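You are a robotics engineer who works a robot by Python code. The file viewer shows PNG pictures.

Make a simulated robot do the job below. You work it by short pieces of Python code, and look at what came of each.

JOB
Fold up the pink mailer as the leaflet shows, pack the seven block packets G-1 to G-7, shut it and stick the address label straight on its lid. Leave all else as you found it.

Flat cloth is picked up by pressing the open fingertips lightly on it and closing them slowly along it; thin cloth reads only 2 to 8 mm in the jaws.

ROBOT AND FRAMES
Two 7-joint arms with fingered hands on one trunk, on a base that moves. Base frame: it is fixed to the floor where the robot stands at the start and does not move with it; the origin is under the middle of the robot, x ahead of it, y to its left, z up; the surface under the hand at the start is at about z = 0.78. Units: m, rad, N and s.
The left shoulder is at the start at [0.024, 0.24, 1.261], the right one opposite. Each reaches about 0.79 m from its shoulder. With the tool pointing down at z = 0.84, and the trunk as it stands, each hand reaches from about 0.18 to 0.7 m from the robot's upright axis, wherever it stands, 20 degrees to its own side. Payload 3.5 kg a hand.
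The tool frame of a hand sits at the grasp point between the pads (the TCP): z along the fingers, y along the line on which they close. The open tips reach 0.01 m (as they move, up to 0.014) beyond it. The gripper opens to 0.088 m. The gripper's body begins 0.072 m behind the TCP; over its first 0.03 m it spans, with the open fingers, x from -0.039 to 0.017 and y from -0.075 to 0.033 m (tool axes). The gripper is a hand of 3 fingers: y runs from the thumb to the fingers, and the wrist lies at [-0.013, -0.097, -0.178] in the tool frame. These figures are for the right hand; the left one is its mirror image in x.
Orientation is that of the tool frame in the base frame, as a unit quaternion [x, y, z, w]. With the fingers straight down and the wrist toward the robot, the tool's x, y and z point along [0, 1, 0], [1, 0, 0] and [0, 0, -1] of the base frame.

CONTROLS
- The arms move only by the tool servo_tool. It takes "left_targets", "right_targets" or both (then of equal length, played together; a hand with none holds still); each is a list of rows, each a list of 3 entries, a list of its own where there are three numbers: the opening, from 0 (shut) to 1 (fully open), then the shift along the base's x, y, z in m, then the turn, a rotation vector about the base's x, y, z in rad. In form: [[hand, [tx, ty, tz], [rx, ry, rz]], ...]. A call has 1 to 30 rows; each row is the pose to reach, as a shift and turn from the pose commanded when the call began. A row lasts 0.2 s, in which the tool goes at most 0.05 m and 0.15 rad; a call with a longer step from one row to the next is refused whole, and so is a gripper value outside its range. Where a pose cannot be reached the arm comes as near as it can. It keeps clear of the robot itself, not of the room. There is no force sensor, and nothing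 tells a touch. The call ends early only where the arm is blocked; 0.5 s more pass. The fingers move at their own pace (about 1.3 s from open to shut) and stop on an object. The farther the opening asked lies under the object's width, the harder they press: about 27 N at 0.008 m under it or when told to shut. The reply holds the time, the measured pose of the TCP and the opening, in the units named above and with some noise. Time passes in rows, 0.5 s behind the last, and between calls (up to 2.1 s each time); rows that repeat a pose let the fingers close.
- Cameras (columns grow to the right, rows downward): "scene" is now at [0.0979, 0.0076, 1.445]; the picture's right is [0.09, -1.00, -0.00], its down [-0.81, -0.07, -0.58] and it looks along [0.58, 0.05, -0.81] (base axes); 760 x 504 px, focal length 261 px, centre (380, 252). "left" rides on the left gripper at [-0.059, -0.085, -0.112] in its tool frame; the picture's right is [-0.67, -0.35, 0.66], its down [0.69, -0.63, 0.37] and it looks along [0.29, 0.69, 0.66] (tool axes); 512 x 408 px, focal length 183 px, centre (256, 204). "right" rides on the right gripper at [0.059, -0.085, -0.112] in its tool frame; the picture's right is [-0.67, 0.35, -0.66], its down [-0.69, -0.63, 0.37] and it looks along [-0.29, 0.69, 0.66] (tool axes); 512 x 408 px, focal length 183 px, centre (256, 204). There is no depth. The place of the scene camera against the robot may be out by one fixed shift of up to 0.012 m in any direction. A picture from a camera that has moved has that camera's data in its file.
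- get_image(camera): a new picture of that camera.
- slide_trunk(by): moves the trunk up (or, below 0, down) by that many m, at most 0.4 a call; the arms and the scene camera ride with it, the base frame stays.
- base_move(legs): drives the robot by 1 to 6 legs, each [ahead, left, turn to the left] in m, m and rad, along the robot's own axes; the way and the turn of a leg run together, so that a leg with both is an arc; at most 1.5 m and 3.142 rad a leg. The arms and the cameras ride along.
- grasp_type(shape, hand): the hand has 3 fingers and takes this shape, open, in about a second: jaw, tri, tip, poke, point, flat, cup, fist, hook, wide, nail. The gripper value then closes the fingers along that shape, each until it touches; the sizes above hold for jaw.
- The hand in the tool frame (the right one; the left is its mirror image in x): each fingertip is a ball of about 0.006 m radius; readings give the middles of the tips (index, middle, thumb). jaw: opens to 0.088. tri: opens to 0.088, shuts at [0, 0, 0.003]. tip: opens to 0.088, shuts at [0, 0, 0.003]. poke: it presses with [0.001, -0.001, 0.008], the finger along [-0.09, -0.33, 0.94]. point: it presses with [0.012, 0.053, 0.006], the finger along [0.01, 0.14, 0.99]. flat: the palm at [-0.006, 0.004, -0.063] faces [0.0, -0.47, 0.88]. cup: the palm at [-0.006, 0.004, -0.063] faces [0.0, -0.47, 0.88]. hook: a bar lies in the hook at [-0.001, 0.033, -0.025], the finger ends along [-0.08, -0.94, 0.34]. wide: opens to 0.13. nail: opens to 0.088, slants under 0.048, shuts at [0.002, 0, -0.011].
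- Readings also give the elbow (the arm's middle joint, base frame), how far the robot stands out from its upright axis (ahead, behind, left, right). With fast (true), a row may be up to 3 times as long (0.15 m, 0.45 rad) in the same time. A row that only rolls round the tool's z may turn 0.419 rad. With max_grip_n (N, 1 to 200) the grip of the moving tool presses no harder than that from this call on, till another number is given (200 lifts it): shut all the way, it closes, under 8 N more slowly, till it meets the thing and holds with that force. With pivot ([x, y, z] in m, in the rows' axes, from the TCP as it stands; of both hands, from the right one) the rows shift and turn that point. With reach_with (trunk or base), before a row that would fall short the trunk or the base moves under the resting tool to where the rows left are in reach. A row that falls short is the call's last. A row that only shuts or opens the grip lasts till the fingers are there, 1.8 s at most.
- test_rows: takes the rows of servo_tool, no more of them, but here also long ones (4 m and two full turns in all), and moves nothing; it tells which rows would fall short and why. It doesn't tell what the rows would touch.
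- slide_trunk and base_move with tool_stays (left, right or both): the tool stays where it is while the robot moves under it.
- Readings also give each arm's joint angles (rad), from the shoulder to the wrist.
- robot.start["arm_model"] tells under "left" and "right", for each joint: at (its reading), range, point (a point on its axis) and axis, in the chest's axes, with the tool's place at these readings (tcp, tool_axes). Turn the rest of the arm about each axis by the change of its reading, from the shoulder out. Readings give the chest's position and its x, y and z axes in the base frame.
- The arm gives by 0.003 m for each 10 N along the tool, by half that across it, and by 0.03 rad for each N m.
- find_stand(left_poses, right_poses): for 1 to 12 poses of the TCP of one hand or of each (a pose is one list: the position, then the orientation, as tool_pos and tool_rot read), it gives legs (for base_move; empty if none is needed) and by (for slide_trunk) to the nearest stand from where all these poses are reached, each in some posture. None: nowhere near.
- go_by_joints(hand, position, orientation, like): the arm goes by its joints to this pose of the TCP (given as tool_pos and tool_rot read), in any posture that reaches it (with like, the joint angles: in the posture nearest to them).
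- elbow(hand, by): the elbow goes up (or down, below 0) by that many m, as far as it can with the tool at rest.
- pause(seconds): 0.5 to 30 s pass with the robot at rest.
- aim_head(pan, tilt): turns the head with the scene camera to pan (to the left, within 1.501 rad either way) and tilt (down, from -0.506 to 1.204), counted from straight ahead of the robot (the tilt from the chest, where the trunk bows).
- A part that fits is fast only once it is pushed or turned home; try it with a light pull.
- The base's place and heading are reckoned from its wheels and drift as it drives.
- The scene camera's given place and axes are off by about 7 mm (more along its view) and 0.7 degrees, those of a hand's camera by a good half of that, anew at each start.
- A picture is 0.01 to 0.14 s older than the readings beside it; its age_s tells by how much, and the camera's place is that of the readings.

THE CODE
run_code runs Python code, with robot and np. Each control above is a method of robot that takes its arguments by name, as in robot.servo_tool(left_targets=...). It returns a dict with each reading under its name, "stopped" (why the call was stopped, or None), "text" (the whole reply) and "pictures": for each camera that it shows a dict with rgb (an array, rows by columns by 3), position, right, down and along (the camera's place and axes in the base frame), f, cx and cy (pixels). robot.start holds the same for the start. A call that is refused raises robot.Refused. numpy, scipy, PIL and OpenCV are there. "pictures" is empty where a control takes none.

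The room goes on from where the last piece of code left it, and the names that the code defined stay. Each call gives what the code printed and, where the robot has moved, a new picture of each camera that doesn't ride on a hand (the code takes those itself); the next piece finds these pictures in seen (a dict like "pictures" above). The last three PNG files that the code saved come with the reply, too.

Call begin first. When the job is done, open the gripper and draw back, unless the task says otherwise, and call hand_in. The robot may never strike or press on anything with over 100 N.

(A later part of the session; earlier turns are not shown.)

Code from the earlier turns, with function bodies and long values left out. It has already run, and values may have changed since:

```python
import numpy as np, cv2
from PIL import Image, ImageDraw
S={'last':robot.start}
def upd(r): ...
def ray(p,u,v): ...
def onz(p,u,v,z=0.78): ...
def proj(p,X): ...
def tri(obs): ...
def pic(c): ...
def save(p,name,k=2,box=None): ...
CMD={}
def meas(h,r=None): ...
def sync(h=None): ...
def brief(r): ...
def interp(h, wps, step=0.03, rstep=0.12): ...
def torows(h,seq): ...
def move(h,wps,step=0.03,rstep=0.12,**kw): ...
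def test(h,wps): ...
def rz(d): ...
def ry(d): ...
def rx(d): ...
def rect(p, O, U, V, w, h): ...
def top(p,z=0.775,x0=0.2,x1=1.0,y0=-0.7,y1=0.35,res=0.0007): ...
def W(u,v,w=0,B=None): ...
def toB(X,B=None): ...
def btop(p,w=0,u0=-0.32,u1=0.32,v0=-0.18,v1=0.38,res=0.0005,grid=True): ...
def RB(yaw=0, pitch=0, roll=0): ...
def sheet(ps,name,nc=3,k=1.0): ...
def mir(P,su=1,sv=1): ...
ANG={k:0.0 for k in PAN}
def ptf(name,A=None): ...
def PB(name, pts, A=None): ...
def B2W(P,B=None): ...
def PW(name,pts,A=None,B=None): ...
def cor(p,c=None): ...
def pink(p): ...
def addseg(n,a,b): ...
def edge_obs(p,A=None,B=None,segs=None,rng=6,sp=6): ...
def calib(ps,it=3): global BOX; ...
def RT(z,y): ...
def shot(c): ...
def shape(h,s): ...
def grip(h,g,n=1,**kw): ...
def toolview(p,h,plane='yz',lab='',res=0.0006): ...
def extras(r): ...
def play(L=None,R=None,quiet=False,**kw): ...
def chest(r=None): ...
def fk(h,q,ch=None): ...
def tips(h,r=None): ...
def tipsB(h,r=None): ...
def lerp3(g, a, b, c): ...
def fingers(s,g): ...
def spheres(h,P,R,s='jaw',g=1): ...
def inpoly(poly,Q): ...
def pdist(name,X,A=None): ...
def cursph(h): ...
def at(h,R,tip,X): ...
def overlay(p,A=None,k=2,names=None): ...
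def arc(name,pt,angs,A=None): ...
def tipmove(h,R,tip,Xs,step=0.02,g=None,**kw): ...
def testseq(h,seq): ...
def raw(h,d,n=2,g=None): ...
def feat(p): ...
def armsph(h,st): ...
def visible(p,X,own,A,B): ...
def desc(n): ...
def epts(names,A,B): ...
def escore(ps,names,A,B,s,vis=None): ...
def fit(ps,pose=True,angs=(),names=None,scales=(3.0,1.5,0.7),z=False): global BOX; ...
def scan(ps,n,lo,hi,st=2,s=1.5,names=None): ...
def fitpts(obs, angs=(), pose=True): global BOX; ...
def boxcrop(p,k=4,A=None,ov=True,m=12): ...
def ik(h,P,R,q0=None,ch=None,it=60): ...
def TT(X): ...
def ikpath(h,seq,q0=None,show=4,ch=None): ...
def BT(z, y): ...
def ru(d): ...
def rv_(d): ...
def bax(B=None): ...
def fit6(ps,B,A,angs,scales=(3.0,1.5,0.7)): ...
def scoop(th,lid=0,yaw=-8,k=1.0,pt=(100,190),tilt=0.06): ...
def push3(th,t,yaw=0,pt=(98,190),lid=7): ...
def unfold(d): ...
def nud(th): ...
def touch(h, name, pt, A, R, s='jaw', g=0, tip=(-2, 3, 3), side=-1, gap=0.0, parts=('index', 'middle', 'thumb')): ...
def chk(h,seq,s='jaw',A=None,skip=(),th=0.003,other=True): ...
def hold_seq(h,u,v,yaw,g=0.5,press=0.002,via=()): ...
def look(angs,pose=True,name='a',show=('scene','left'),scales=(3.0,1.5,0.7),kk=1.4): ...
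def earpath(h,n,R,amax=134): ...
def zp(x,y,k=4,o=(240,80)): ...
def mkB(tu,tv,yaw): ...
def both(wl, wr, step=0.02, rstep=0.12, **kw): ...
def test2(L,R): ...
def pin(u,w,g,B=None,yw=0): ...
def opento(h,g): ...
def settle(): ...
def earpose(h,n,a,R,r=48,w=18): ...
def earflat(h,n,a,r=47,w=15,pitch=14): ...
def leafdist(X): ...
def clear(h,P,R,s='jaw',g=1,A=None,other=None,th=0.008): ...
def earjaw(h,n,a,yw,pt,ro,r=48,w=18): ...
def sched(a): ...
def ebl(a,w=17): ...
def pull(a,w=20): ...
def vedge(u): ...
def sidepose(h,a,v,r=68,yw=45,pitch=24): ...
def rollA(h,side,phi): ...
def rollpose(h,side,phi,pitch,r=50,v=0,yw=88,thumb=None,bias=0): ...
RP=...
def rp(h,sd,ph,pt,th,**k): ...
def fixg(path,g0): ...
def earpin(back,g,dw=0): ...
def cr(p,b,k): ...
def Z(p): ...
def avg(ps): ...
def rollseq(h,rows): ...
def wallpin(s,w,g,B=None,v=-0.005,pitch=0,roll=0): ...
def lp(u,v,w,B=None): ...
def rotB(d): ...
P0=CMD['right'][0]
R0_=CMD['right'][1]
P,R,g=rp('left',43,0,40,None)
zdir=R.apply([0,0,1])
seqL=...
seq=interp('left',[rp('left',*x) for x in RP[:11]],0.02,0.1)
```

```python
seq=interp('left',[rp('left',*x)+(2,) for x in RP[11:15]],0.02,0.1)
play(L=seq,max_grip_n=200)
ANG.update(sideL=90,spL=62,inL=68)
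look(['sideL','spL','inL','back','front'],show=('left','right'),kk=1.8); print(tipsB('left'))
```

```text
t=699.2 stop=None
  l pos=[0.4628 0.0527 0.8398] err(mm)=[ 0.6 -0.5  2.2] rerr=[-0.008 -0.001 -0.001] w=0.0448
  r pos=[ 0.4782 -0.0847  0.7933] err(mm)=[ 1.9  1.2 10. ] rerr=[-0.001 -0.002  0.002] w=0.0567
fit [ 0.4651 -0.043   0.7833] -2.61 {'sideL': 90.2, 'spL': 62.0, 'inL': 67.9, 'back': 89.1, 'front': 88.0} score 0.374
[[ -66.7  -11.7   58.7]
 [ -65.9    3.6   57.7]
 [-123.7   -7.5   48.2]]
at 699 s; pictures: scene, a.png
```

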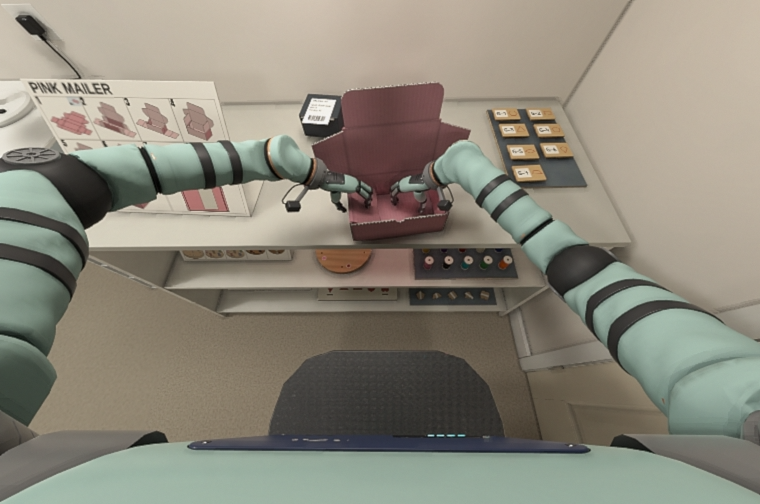

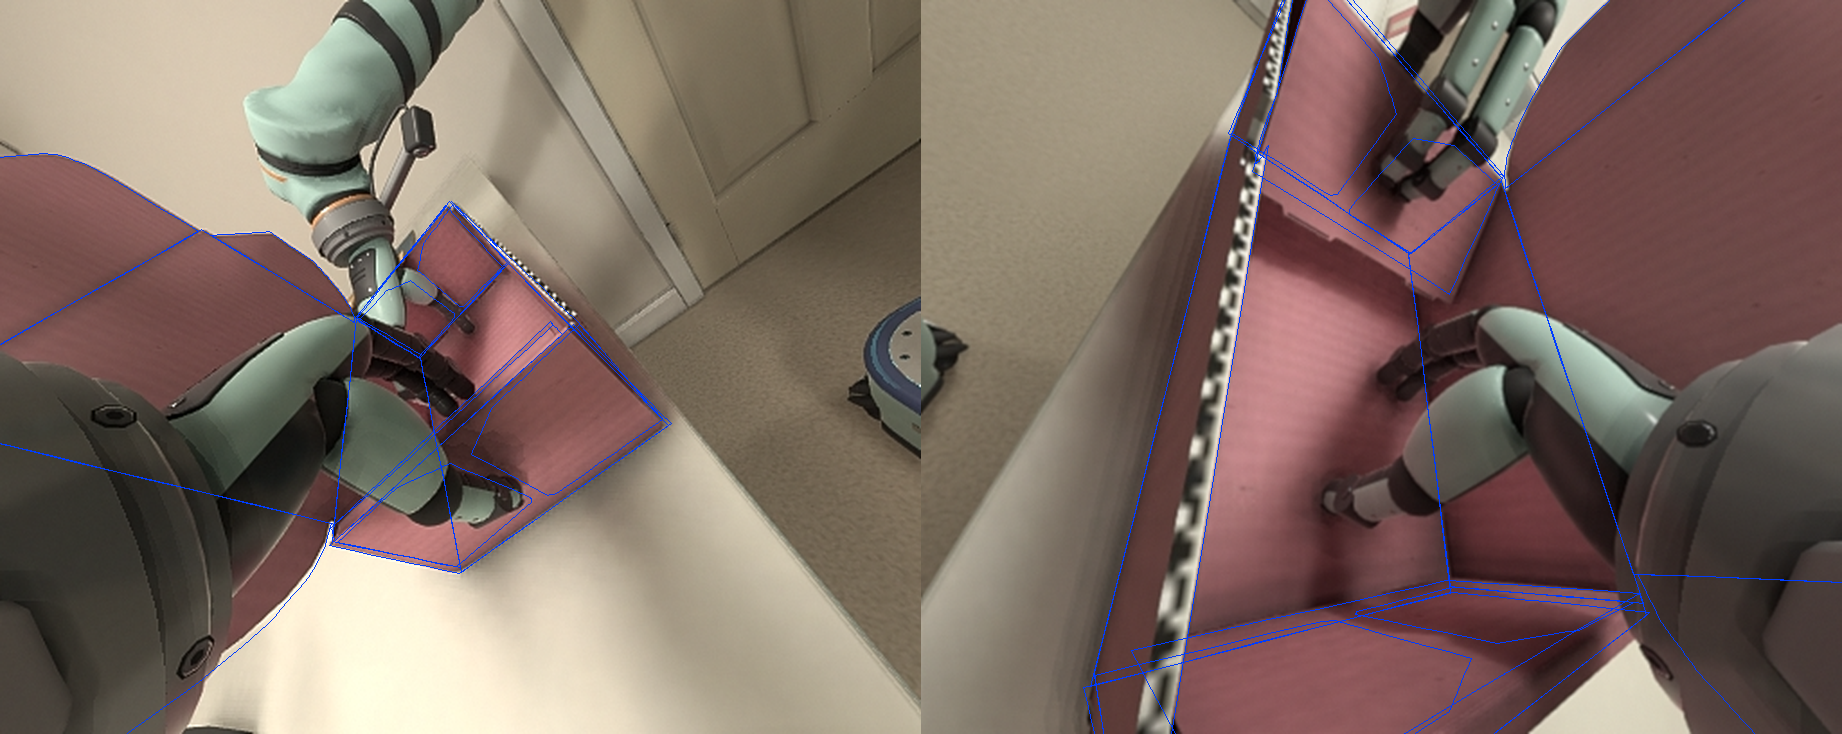

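```python
out=[]
for ph,pt in ((142,8),(151,6),(160,4),(168,2),(174,0)):
    w=rp('left',90,ph,pt,122.5,r=52)
    r=move('left',[w+(3,)],quiet=True,max_grip_n=200)
    e=(np.array(r['left_tool_pos'])-w[0])*1000
    print(ph,round(w[2]*0.088,4),r['left_grip_width'],e.round(1),tipsB('left').ravel())
    out.append(shot('right'))
    if r['left_grip_width']-w[2]*0.088>0.006: print('jam?'); break
sheet([cr(p,(170,0,350,190),2.1) for p in out],'a',5)
```

```text
142 0.0398 0.0403 [ 1.2 -0.9  3.4] [ -69.3  -11.3   52.2  -70.     2.4   52.8 -122.    -7.4   45.4]
151 0.0335 0.0309 [ 0.7 -1.9  1.4] [ -77.6  -10.7   44.6  -76.7    2.7   43.8 -116.5   -8.7   40.5]
160 0.0264 0.0229 [ 1.8 -1.7  2.9] [ -85.1  -11.    40.6  -83.9    3.7   41.3 -116.1   -7.8   39. ]
168 0.0197 0.0215 [ 0.7 -2.7  3.2] [ -87.2  -11.9   37.7  -86.2    2.8   38.3 -116.2   -7.9   37.1]
174 0.0143 0.0199 [ 0.8 -5.2  5.9] [ -87.    -9.6   38.8  -86.2    3.1   39.  -115.9   -6.7   39.5]
at 705 s; pictures: scene, a.png
```

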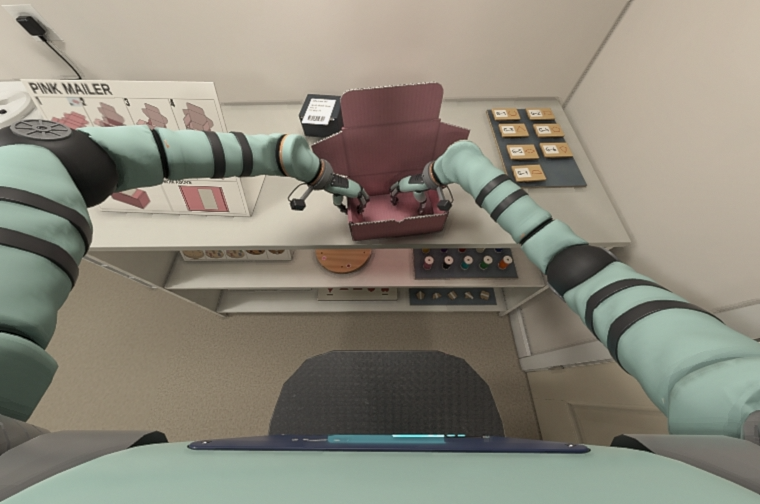

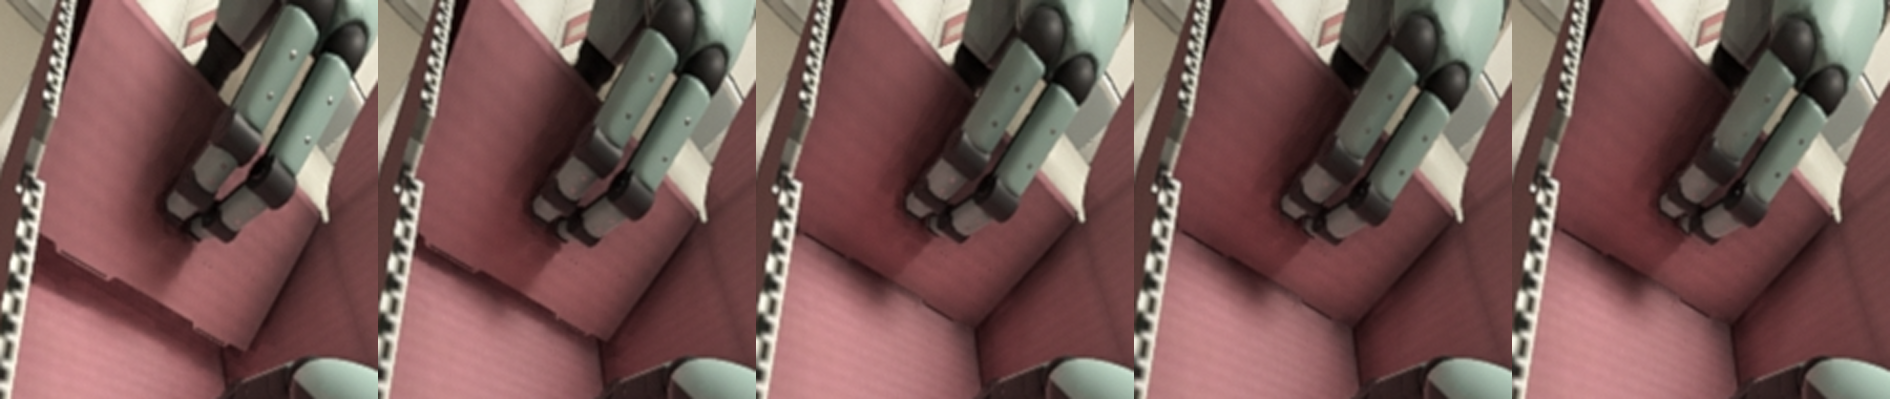

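```python
p_j=shot('right'); l_j=shot('left')
w=rp('left',90,160,4,122.5,r=52)
r=move('left',[(w[0]+[0,0,0.004],w[1],w[2],3)],quiet=False,max_grip_n=200); print(tipsB('left'))
ANG.update(sideL=92,spL=75,inL=85)
look(['sideL','spL','inL','back','front'],show=('left','right'),kk=1.8,name='b')
sheet([cr(p_j,(170,0,350,190),5),cr(S['ps']['right'],(170,0,350,190),5)],'a',2)
```

```text
t=705.8 stop=None
  l pos=[0.4634 0.0606 0.8287] err(mm)=[1.2 0.2 1.9] rerr=[-0.006  0.002 -0.003] w=0.0279
  r pos=[ 0.4778 -0.0852  0.7926] err(mm)=[1.5 0.7 9.3] rerr=[-0.001 -0.002  0.002] w=0.0568
[[ -82.5  -10.3   44. ]
 [ -81.9    2.7   44.3]
 [-119.    -7.5   43.3]]
fit [ 0.465  -0.0429  0.7833] -2.77 {'sideL': 92.1, 'spL': 74.9, 'inL': 84.9, 'back': 88.7, 'front': 88.1} score 0.368
at 706 s; pictures: scene, b.png, a.png
```

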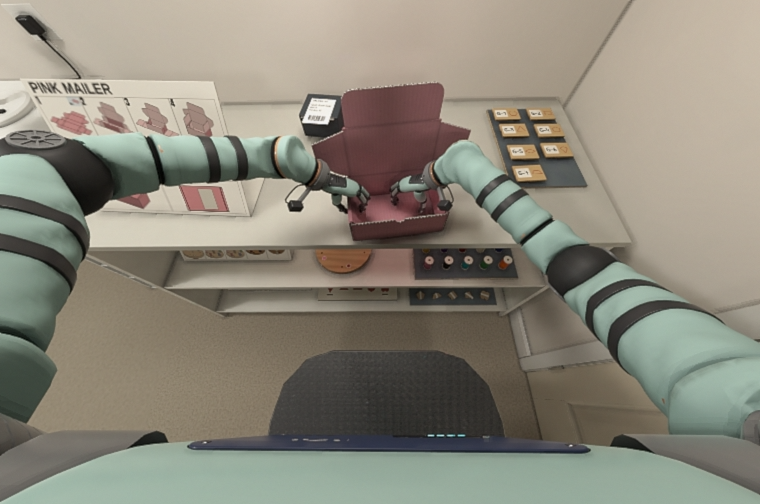

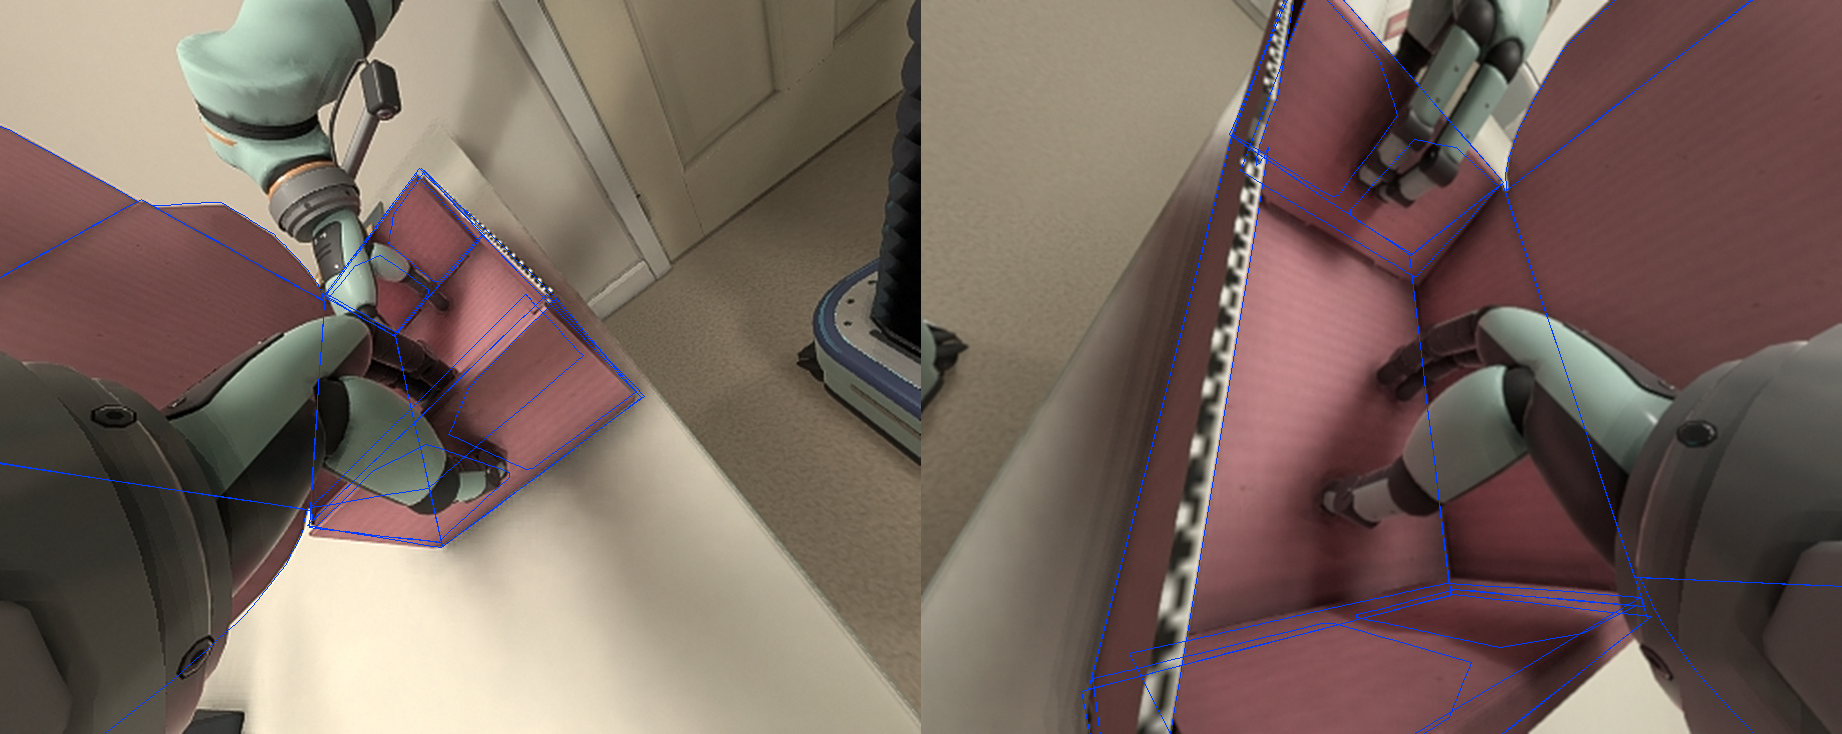

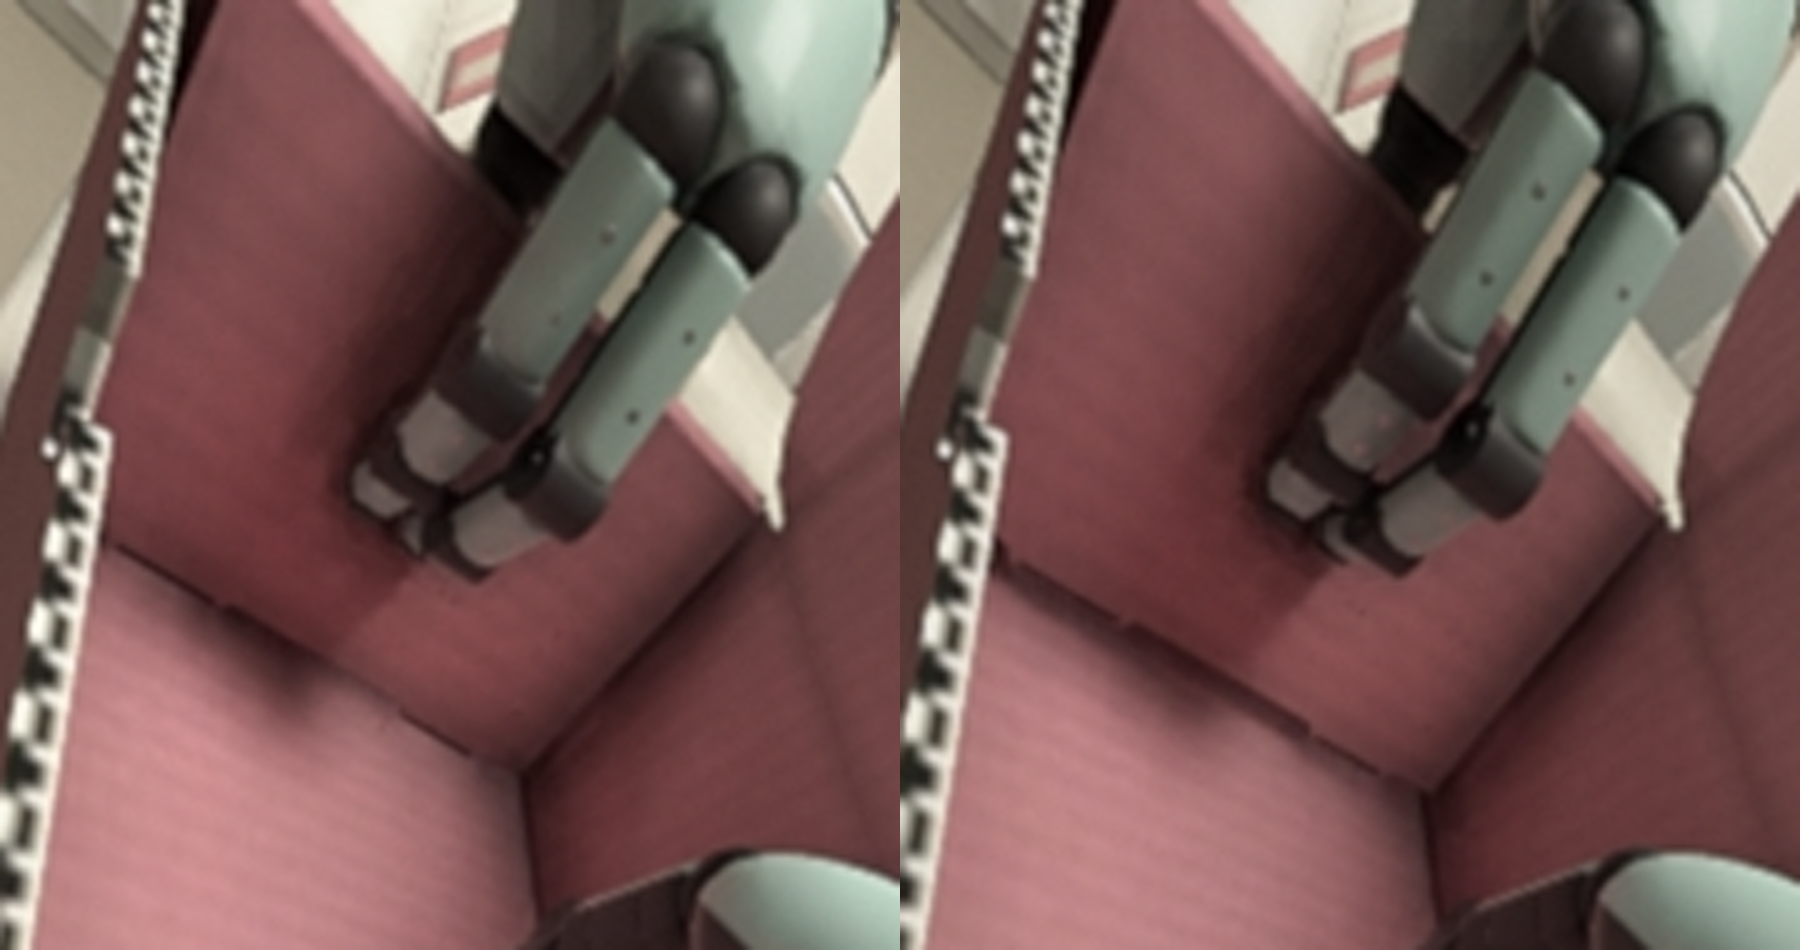

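```python
def wp(s,fu,tu,w,roll=0,pitch=0,v=-0.005):
    # finger tip centre at |u|=fu, thumb centre at |u|=tu (mm)
    g=float(np.clip((tu-fu-13)/87,0.02,1)); return W(s*(fu+tu)/2000,v,w/1000),RB(s*88,pitch,roll),g
out=[]
for fu,tu,w in ((76,123,32),(84,123,33),(91,123,35),(97,122.5,37),(101,121,38)):
    x=wp(-1,fu,tu,w)
    r=move('left',[x+(3,)],quiet=True,max_grip_n=200)
    e=(np.array(r['left_tool_pos'])-x[0])*1000
    print(fu,round(x[2]*0.088,4),r['left_grip_width'],e.round(1),tipsB('left').ravel())
    out.append(shot('right'))
    if r['left_grip_width']-x[2]*0.088>0.006 or e[1]<-3.5: print('jam?'); break
sheet([cr(p,(170,0,350,190),2.1) for p in out],'a',5)
```

```text
76 0.0344 0.0374 [0.5 1.1 0.6] [ -75.4   -9.2   29.6  -75.3    5.3   29.7 -123.9   -6.2   29.6]
84 0.0263 0.0239 [ 0.9 -1.2 -0.1] [ -82.9   -8.2   29.9  -82.2    4.6   30.1 -116.1   -4.1   31.4]
91 0.0192 0.0219 [ 1.4 -1.2 -0.5] [ -87.8   -7.7   30.8  -87.2    6.8   31.4 -116.8   -3.1   33.8]
97 0.0126 0.0129 [ 0.6 -0.2 -1.2] [ -98.5   -7.9   33.8  -98.     5.1   33.1 -114.7   -4.9   36.1]
101 0.0071 0.0113 [ 1.2 -1.3 -1.3] [ -98.7   -8.8   33.5  -98.4    6.8   35.  -115.2   -4.1   35.4]
at 712 s; pictures: scene, a.png
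```

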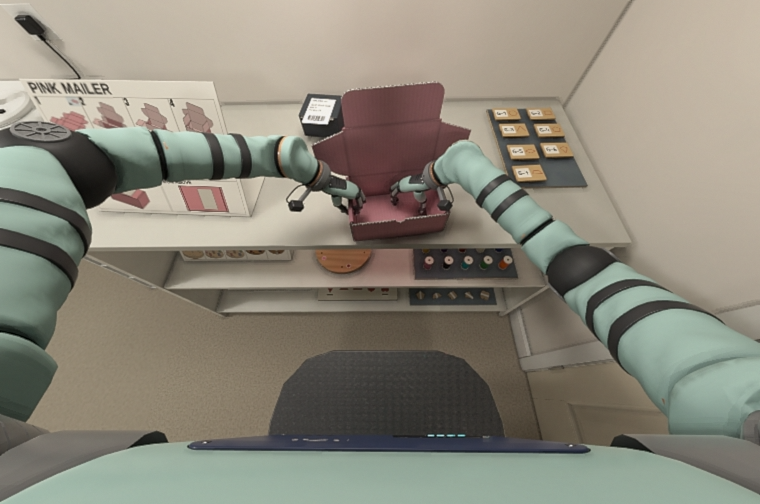

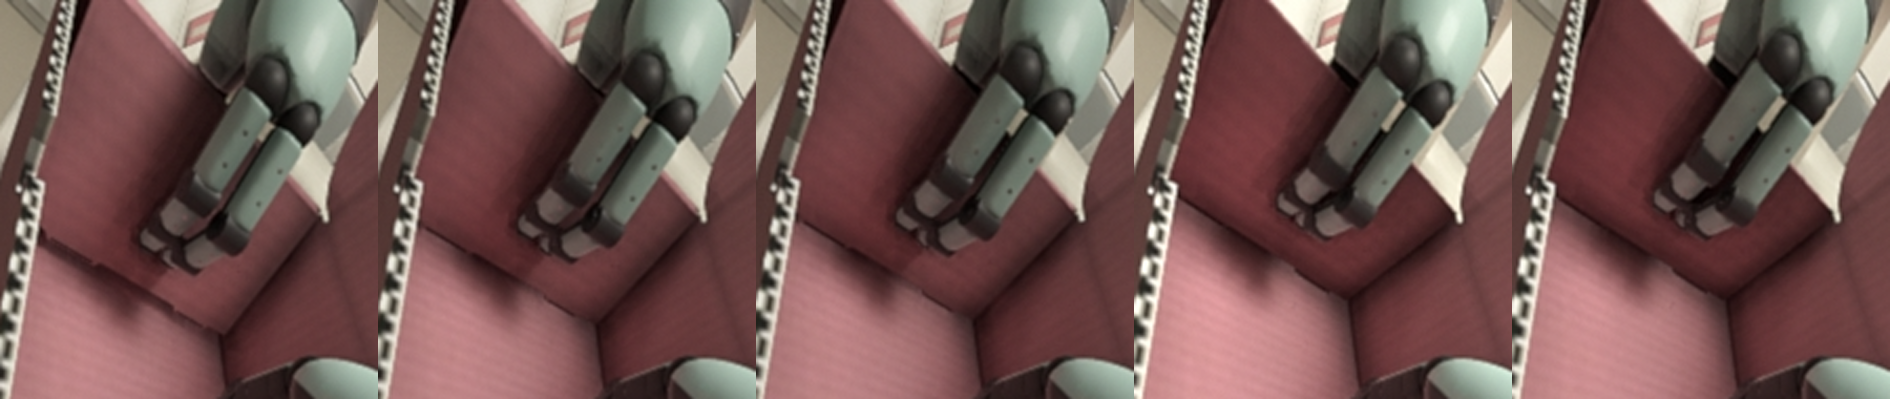

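```python
a0=shot('right'); b0=shot('left')
r=move('left',[wp(-1,101,121,35)+(2,),wp(-1,88,132,35)+(4,)],quiet=True); print(tipsB('left'))
a1=shot('right'); b1=shot('left')
sheet([cr(a0,(170,0,350,190),5),cr(a1,(170,0,350,190),5)],'a',2)
sheet([cr(b0,(170,110,370,310),4),cr(b1,(170,110,370,310),4)],'b',2)
```

```text
[[ -88.2   -7.    31.4]
 [ -89.7    6.6   32. ]
 [-131.7   -3.7   32.4]]
at 715 s; pictures: scene, a.png, b.png
```

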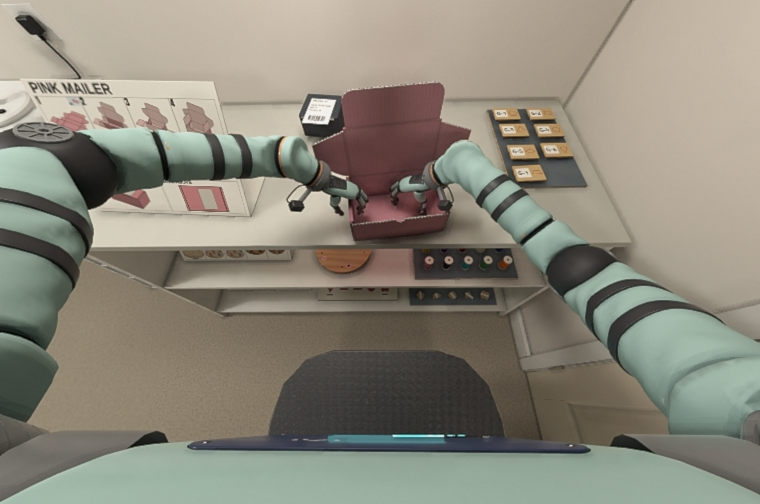

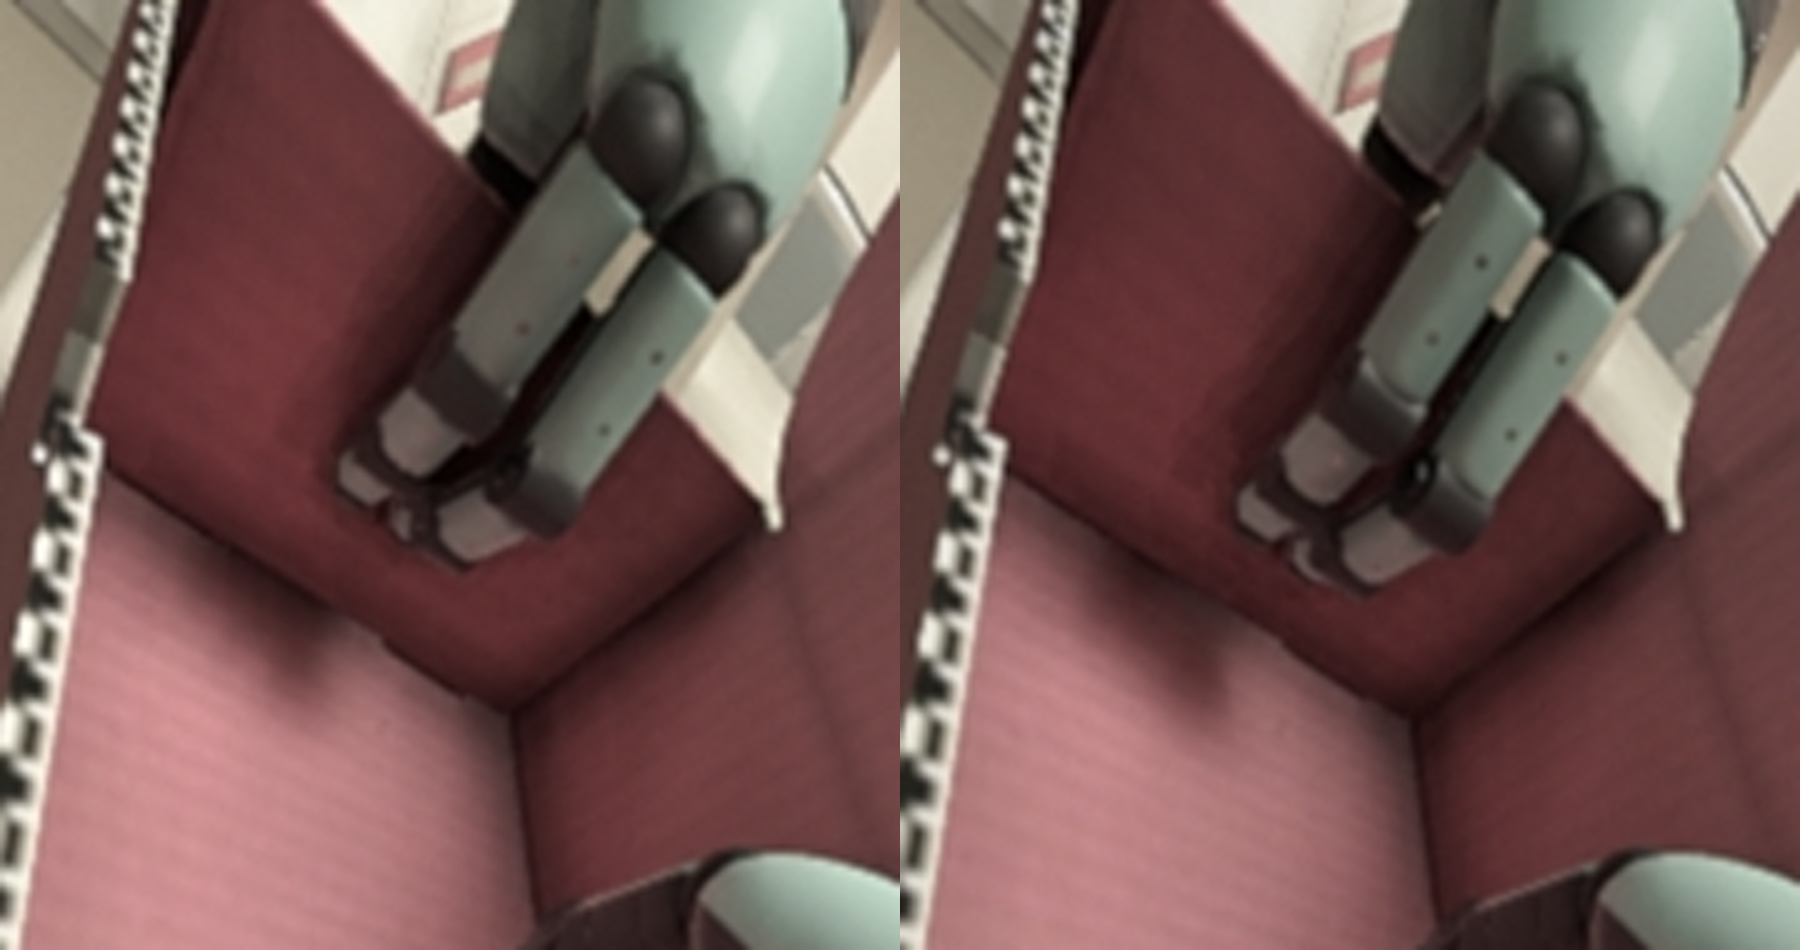

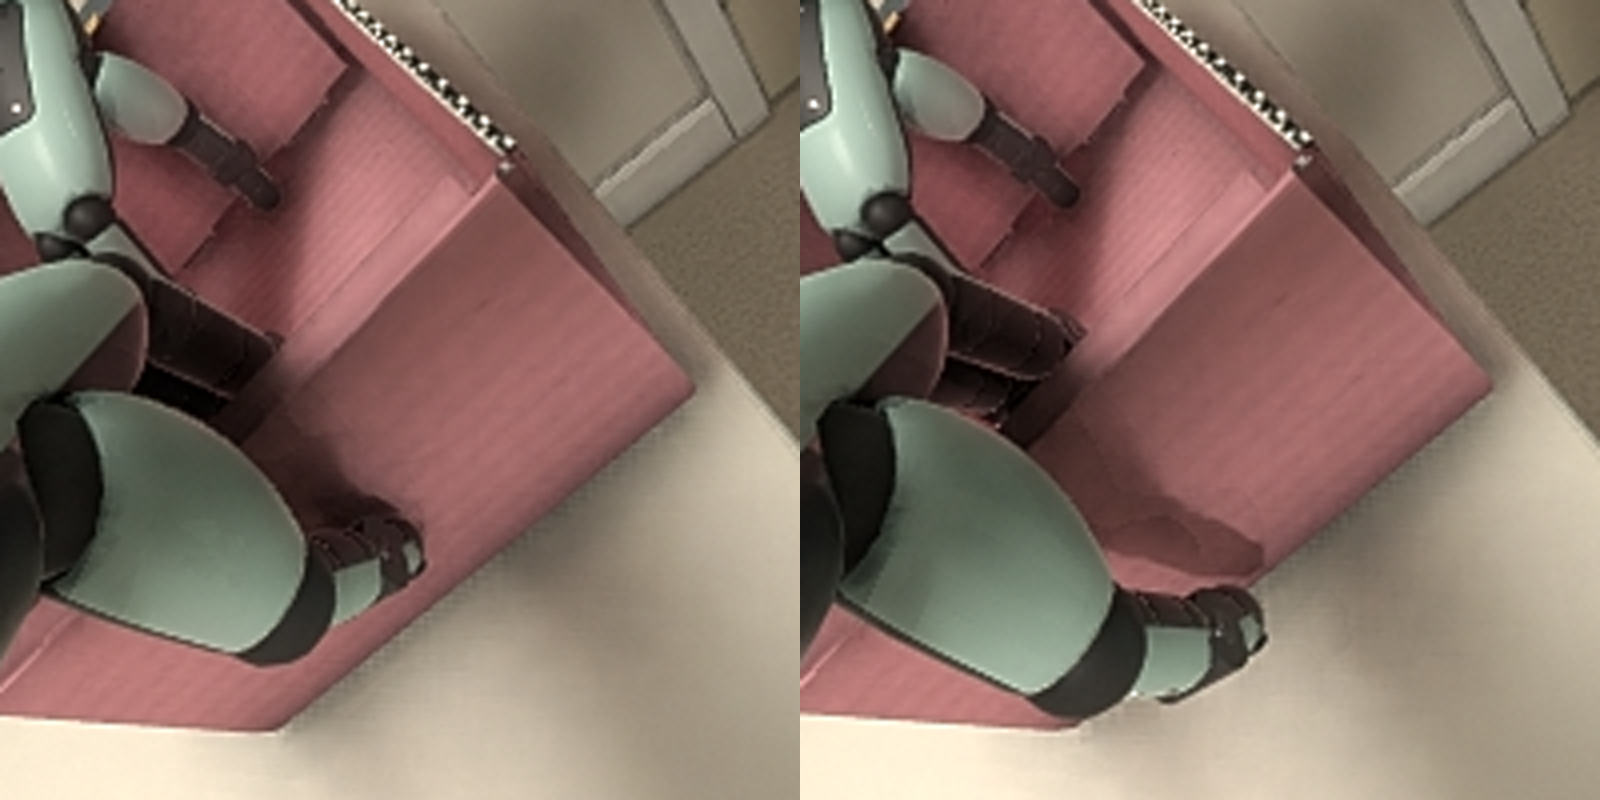

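```python
ANG.update(sideL=90,spL=85,inL=95,eFL=90,eBL=90,spR=70,inR=90)
look(['sideL','sideR','inR','back','front','lid'],show=('left','right'),kk=1.8,name='a')
sheet([S['ps']['left'],S['ps']['right']],'b',2,1.8)
```

```text
fit [ 0.4662 -0.0452  0.7833] -2.5 {'sideL': 89.1, 'sideR': 88.2, 'inR': 86.8, 'back': 87.3, 'front': 88.0, 'lid': 3.3} score 0.393
at 715 s; pictures: a.png, b.png
```

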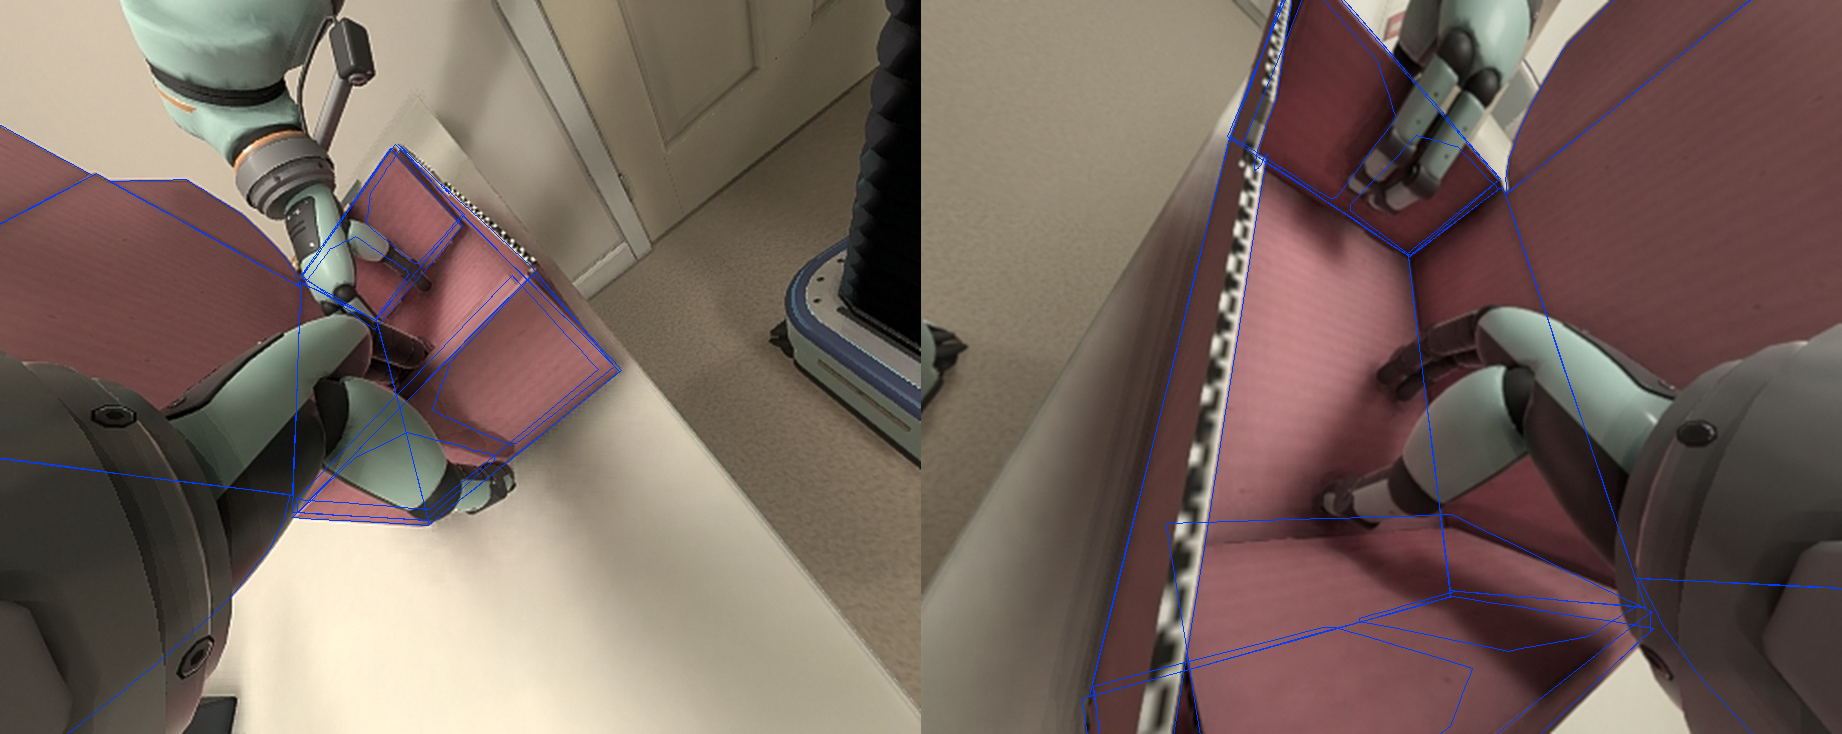

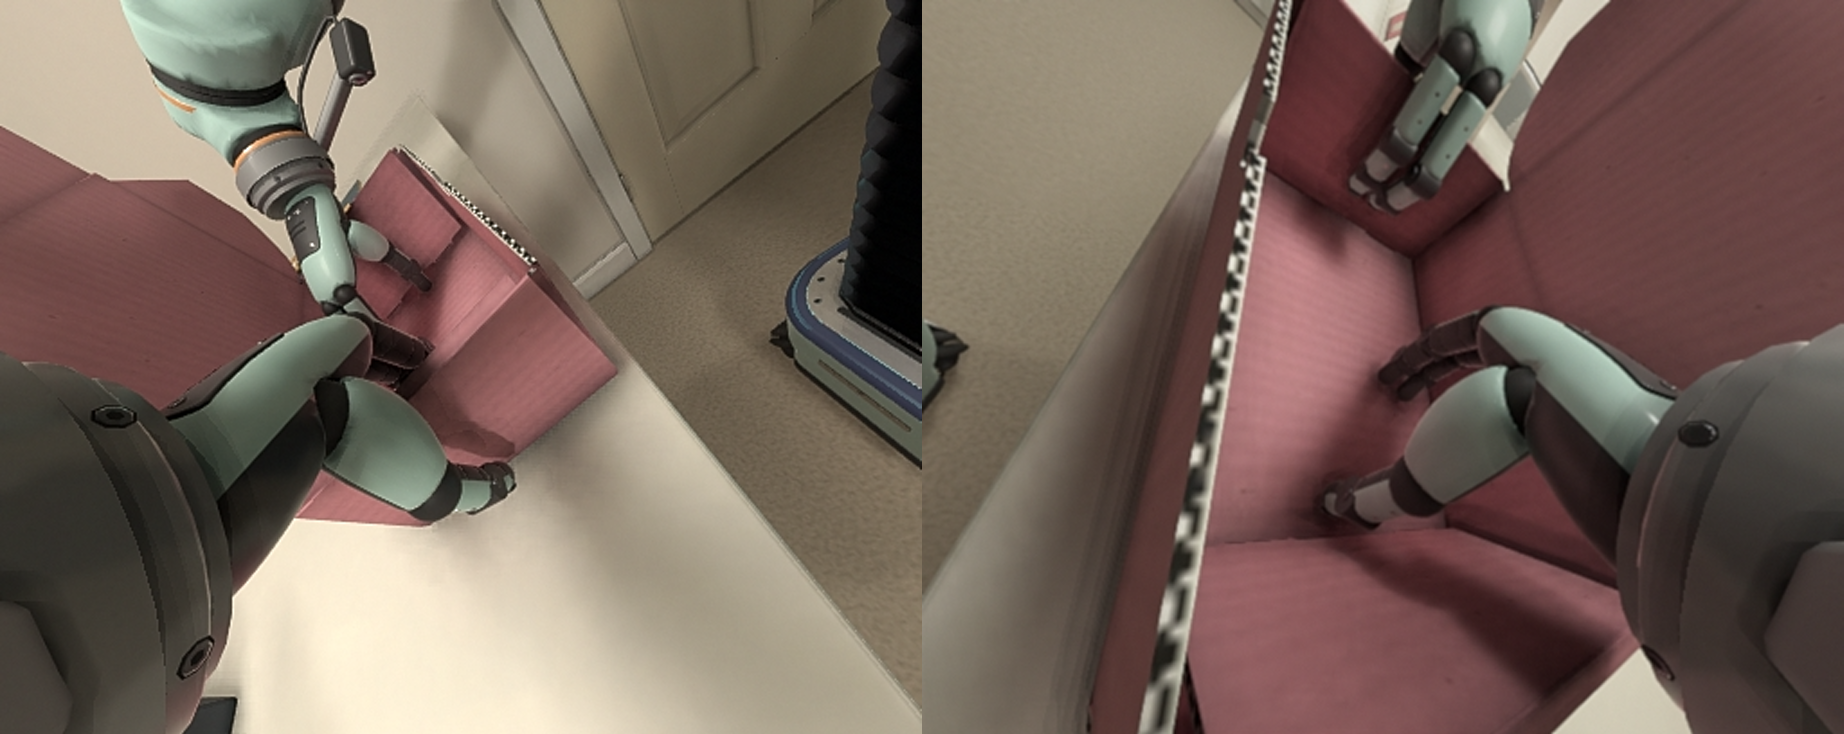

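```python
l=avg([shot('left') for _ in range(5)]); print(toB(l['position']))
bx=(250,125,330,205); k=12
im=Image.fromarray(cr(l,bx,k)); d=ImageDraw.Draw(im)
for sp,col in ((90,(0,255,0)),(75,(0,0,255)),(60,(255,255,0))):
    A=dict(ANG,sideL=89,spL=sp,inL=180-sp)
    X=PW('spL',[(-197.5,-66.5,-1.8),(-203.5,-66.5,-1.8),(-203.5,-66.5,0),(-197.5,-66.5,0),(-197.5,-66.5,-1.8)],A)
    uv=(proj(l,X)-bx[:2])*k; d.line([tuple(x) for x in uv],fill=col)
    print(sp,uv.round(0).tolist(),(uv[1]-uv[0]).round(0))
sheet([cr(l,bx,k),np.array(im)],'a',2)
```

```text
[-0.1977 -0.0681  0.1527]
90 [[456.0, 381.0], [399.0, 322.0], [420.0, 342.0], [476.0, 401.0], [456.0, 381.0]] [-56. -59.]
75 [[461.0, 386.0], [388.0, 311.0], [404.0, 326.0], [476.0, 401.0], [461.0, 386.0]] [-73. -75.]
60 [[467.0, 393.0], [382.0, 306.0], [393.0, 315.0], [476.0, 401.0], [467.0, 393.0]] [-85. -87.]
at 715 s; pictures: a.png
```

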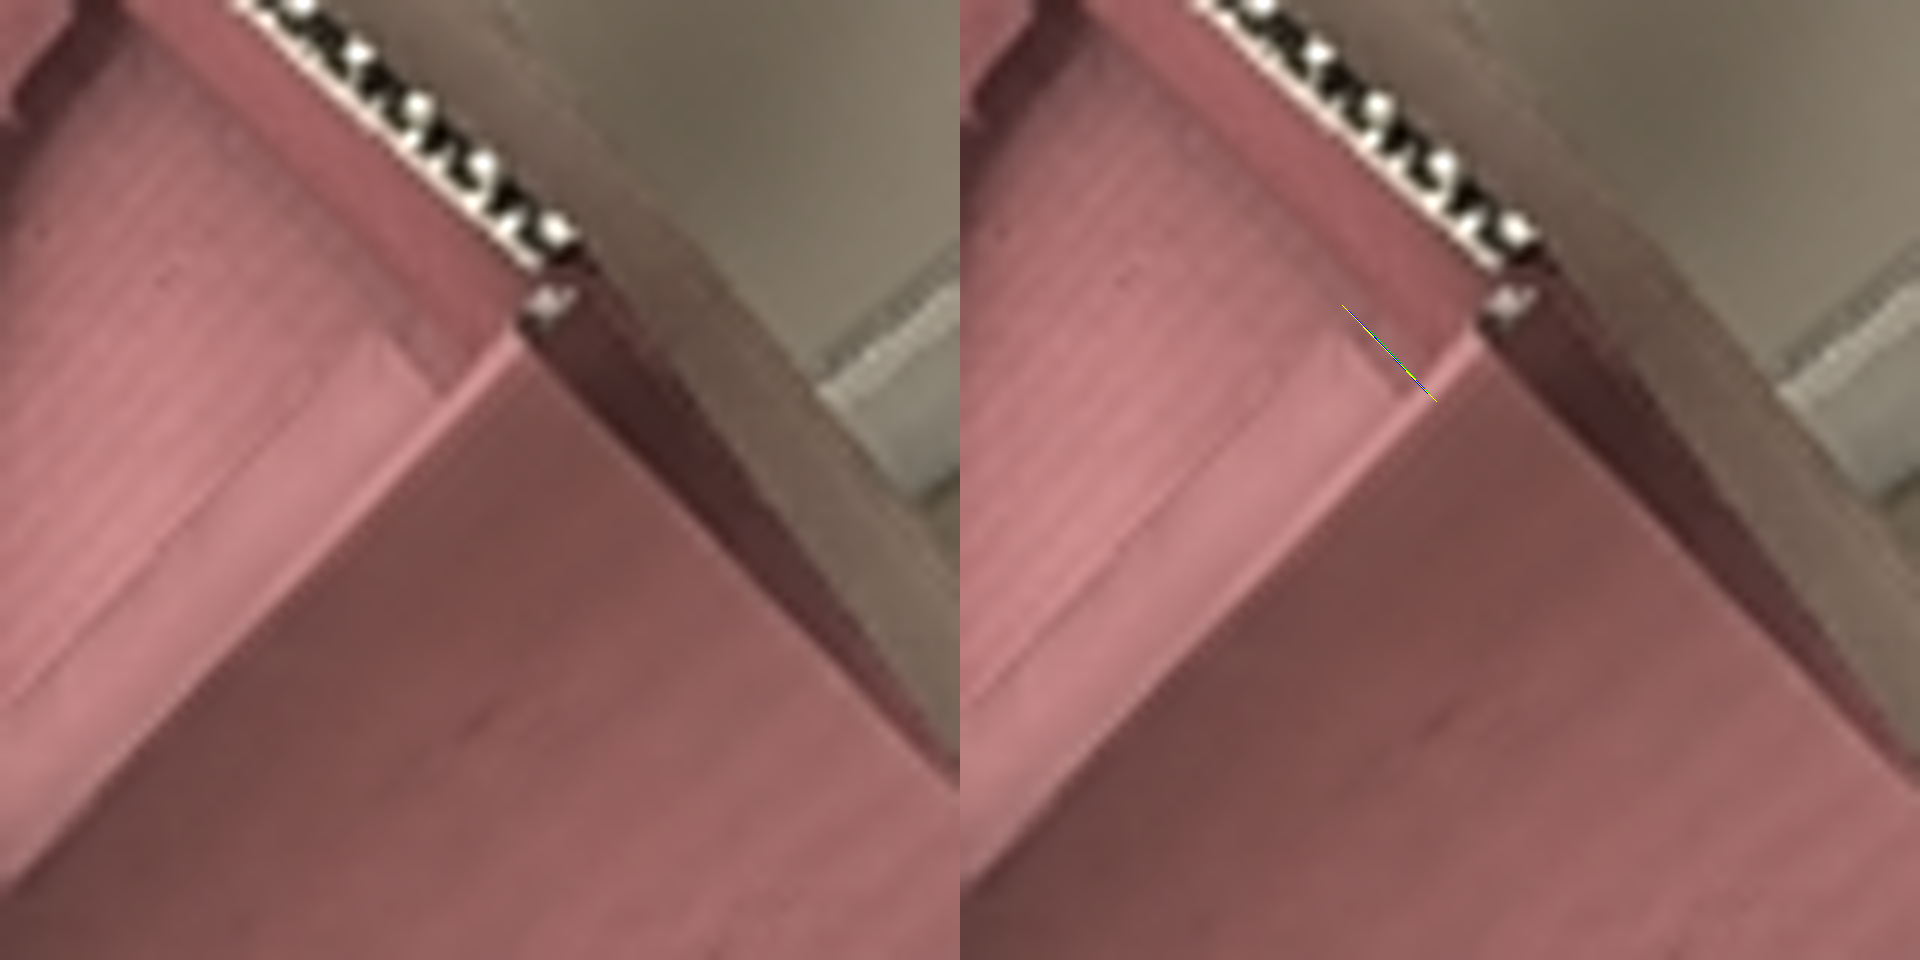

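```python
ANG.update(sideL=90,spL=90,inL=90,back=88.5,lid=1.5,sideR=88,spR=70,inR=88)
seq=interp('left',[wp(-1,84,136,35)+(2,),wp(-1,84,136,118)],0.025)
play(L=seq,quiet=True)
for u,v,yaw,g in ((-0.04,0.012,-58,0.7),(-0.05,0.0,-58,0.6),(-0.055,0.0,-45,0.6)):
    seq=hold_seq('left',u,v,yaw,g=g,press=0)
    print(u,v,yaw,chk('left',seq,skip=('base','table'),th=0.012))
```

```text
-0.04 0.012 -58 {'other:index': (-6, 14), 'other:index_tip': (-3, 8), 'other:middle': (-11, 14), 'other:middle_tip': (-5, 9), 'spL:flange': (5, 14), 'inL:flange': (5, 14), 'sideL:flange': (9, 14), 'other:palm': (12, 14)}
-0.05 0.0 -58 {'other:middle': (5, 14), 'other:middle_tip': (10, 9), 'other:index': (9, 13), 'spL:flange': (1, 14), 'inL:flange': (2, 14), 'sideL:flange': (4, 14), 'spL:palm': (9, 14), 'eFL:flange': (10, 14), 'inL:palm': (9, 14)}
-0.055 0.0 -45 {'spL:flange': (1, 16), 'inL:flange': (2, 16), 'sideL:flange': (4, 16), 'eFL:flange': (8, 16), 'spL:palm': (7, 16), 'inL:palm': (7, 16), 'sideL:palm': (11, 16)}
at 716 s; pictures: scene
```

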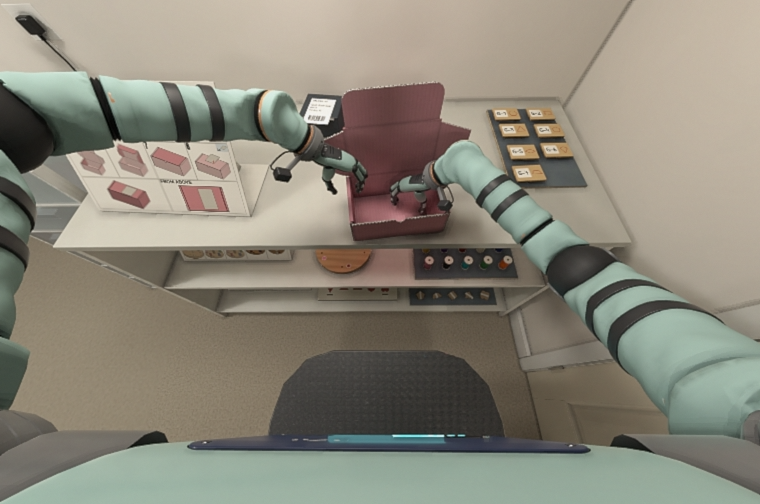

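```python
R=CMD['right'][1]
move('left',[(W(-0.13,-0.03,0.15),RB(-75),0.45)],quiet=True)
seq=interp('right',[(W(0.04,0.012,0.009),R,0.7,2),(W(0.025,0.005,0.018),R,0.55,3),(W(0.01,0.0,0.04),R,0.4),(W(0.01,-0.005,0.12),R,0.4),(W(0.09,-0.03,0.15),RB(75),0.45)],0.02)
print(chk('right',seq,skip=('base','table'),th=0.004))
play(R=seq)
ANG.update(spR=65,inR=80)
look(['sideL','sideR','spR','inR','back','front','lid'],show=('left','right'),kk=1.8,name='a');
```

```text
{'inR:thumb': (1, 0), 'inR:thumb_tip': (0, 0)}
t=720.9 stop=None
  l pos=[0.4431 0.0862 0.933 ] err(mm)=[ 1.2  0.2 -0.3] rerr=[-0.002 -0.002 -0.002] w=0.0396
  r pos=[ 0.4343 -0.1342  0.9341] err(mm)=[ 2.  -0.4  0.8] rerr=[-0.003 -0.006 -0.004] w=0.0383
fit [ 0.4658 -0.0461  0.7833] -2.55 {'sideL': 91.3, 'sideR': 89.8, 'spR': 65.5, 'inR': 80.2, 'back': 87.7, 'front': 88.7, 'lid': 2.5} score 0.473
at 721 s; pictures: scene, a.png
```

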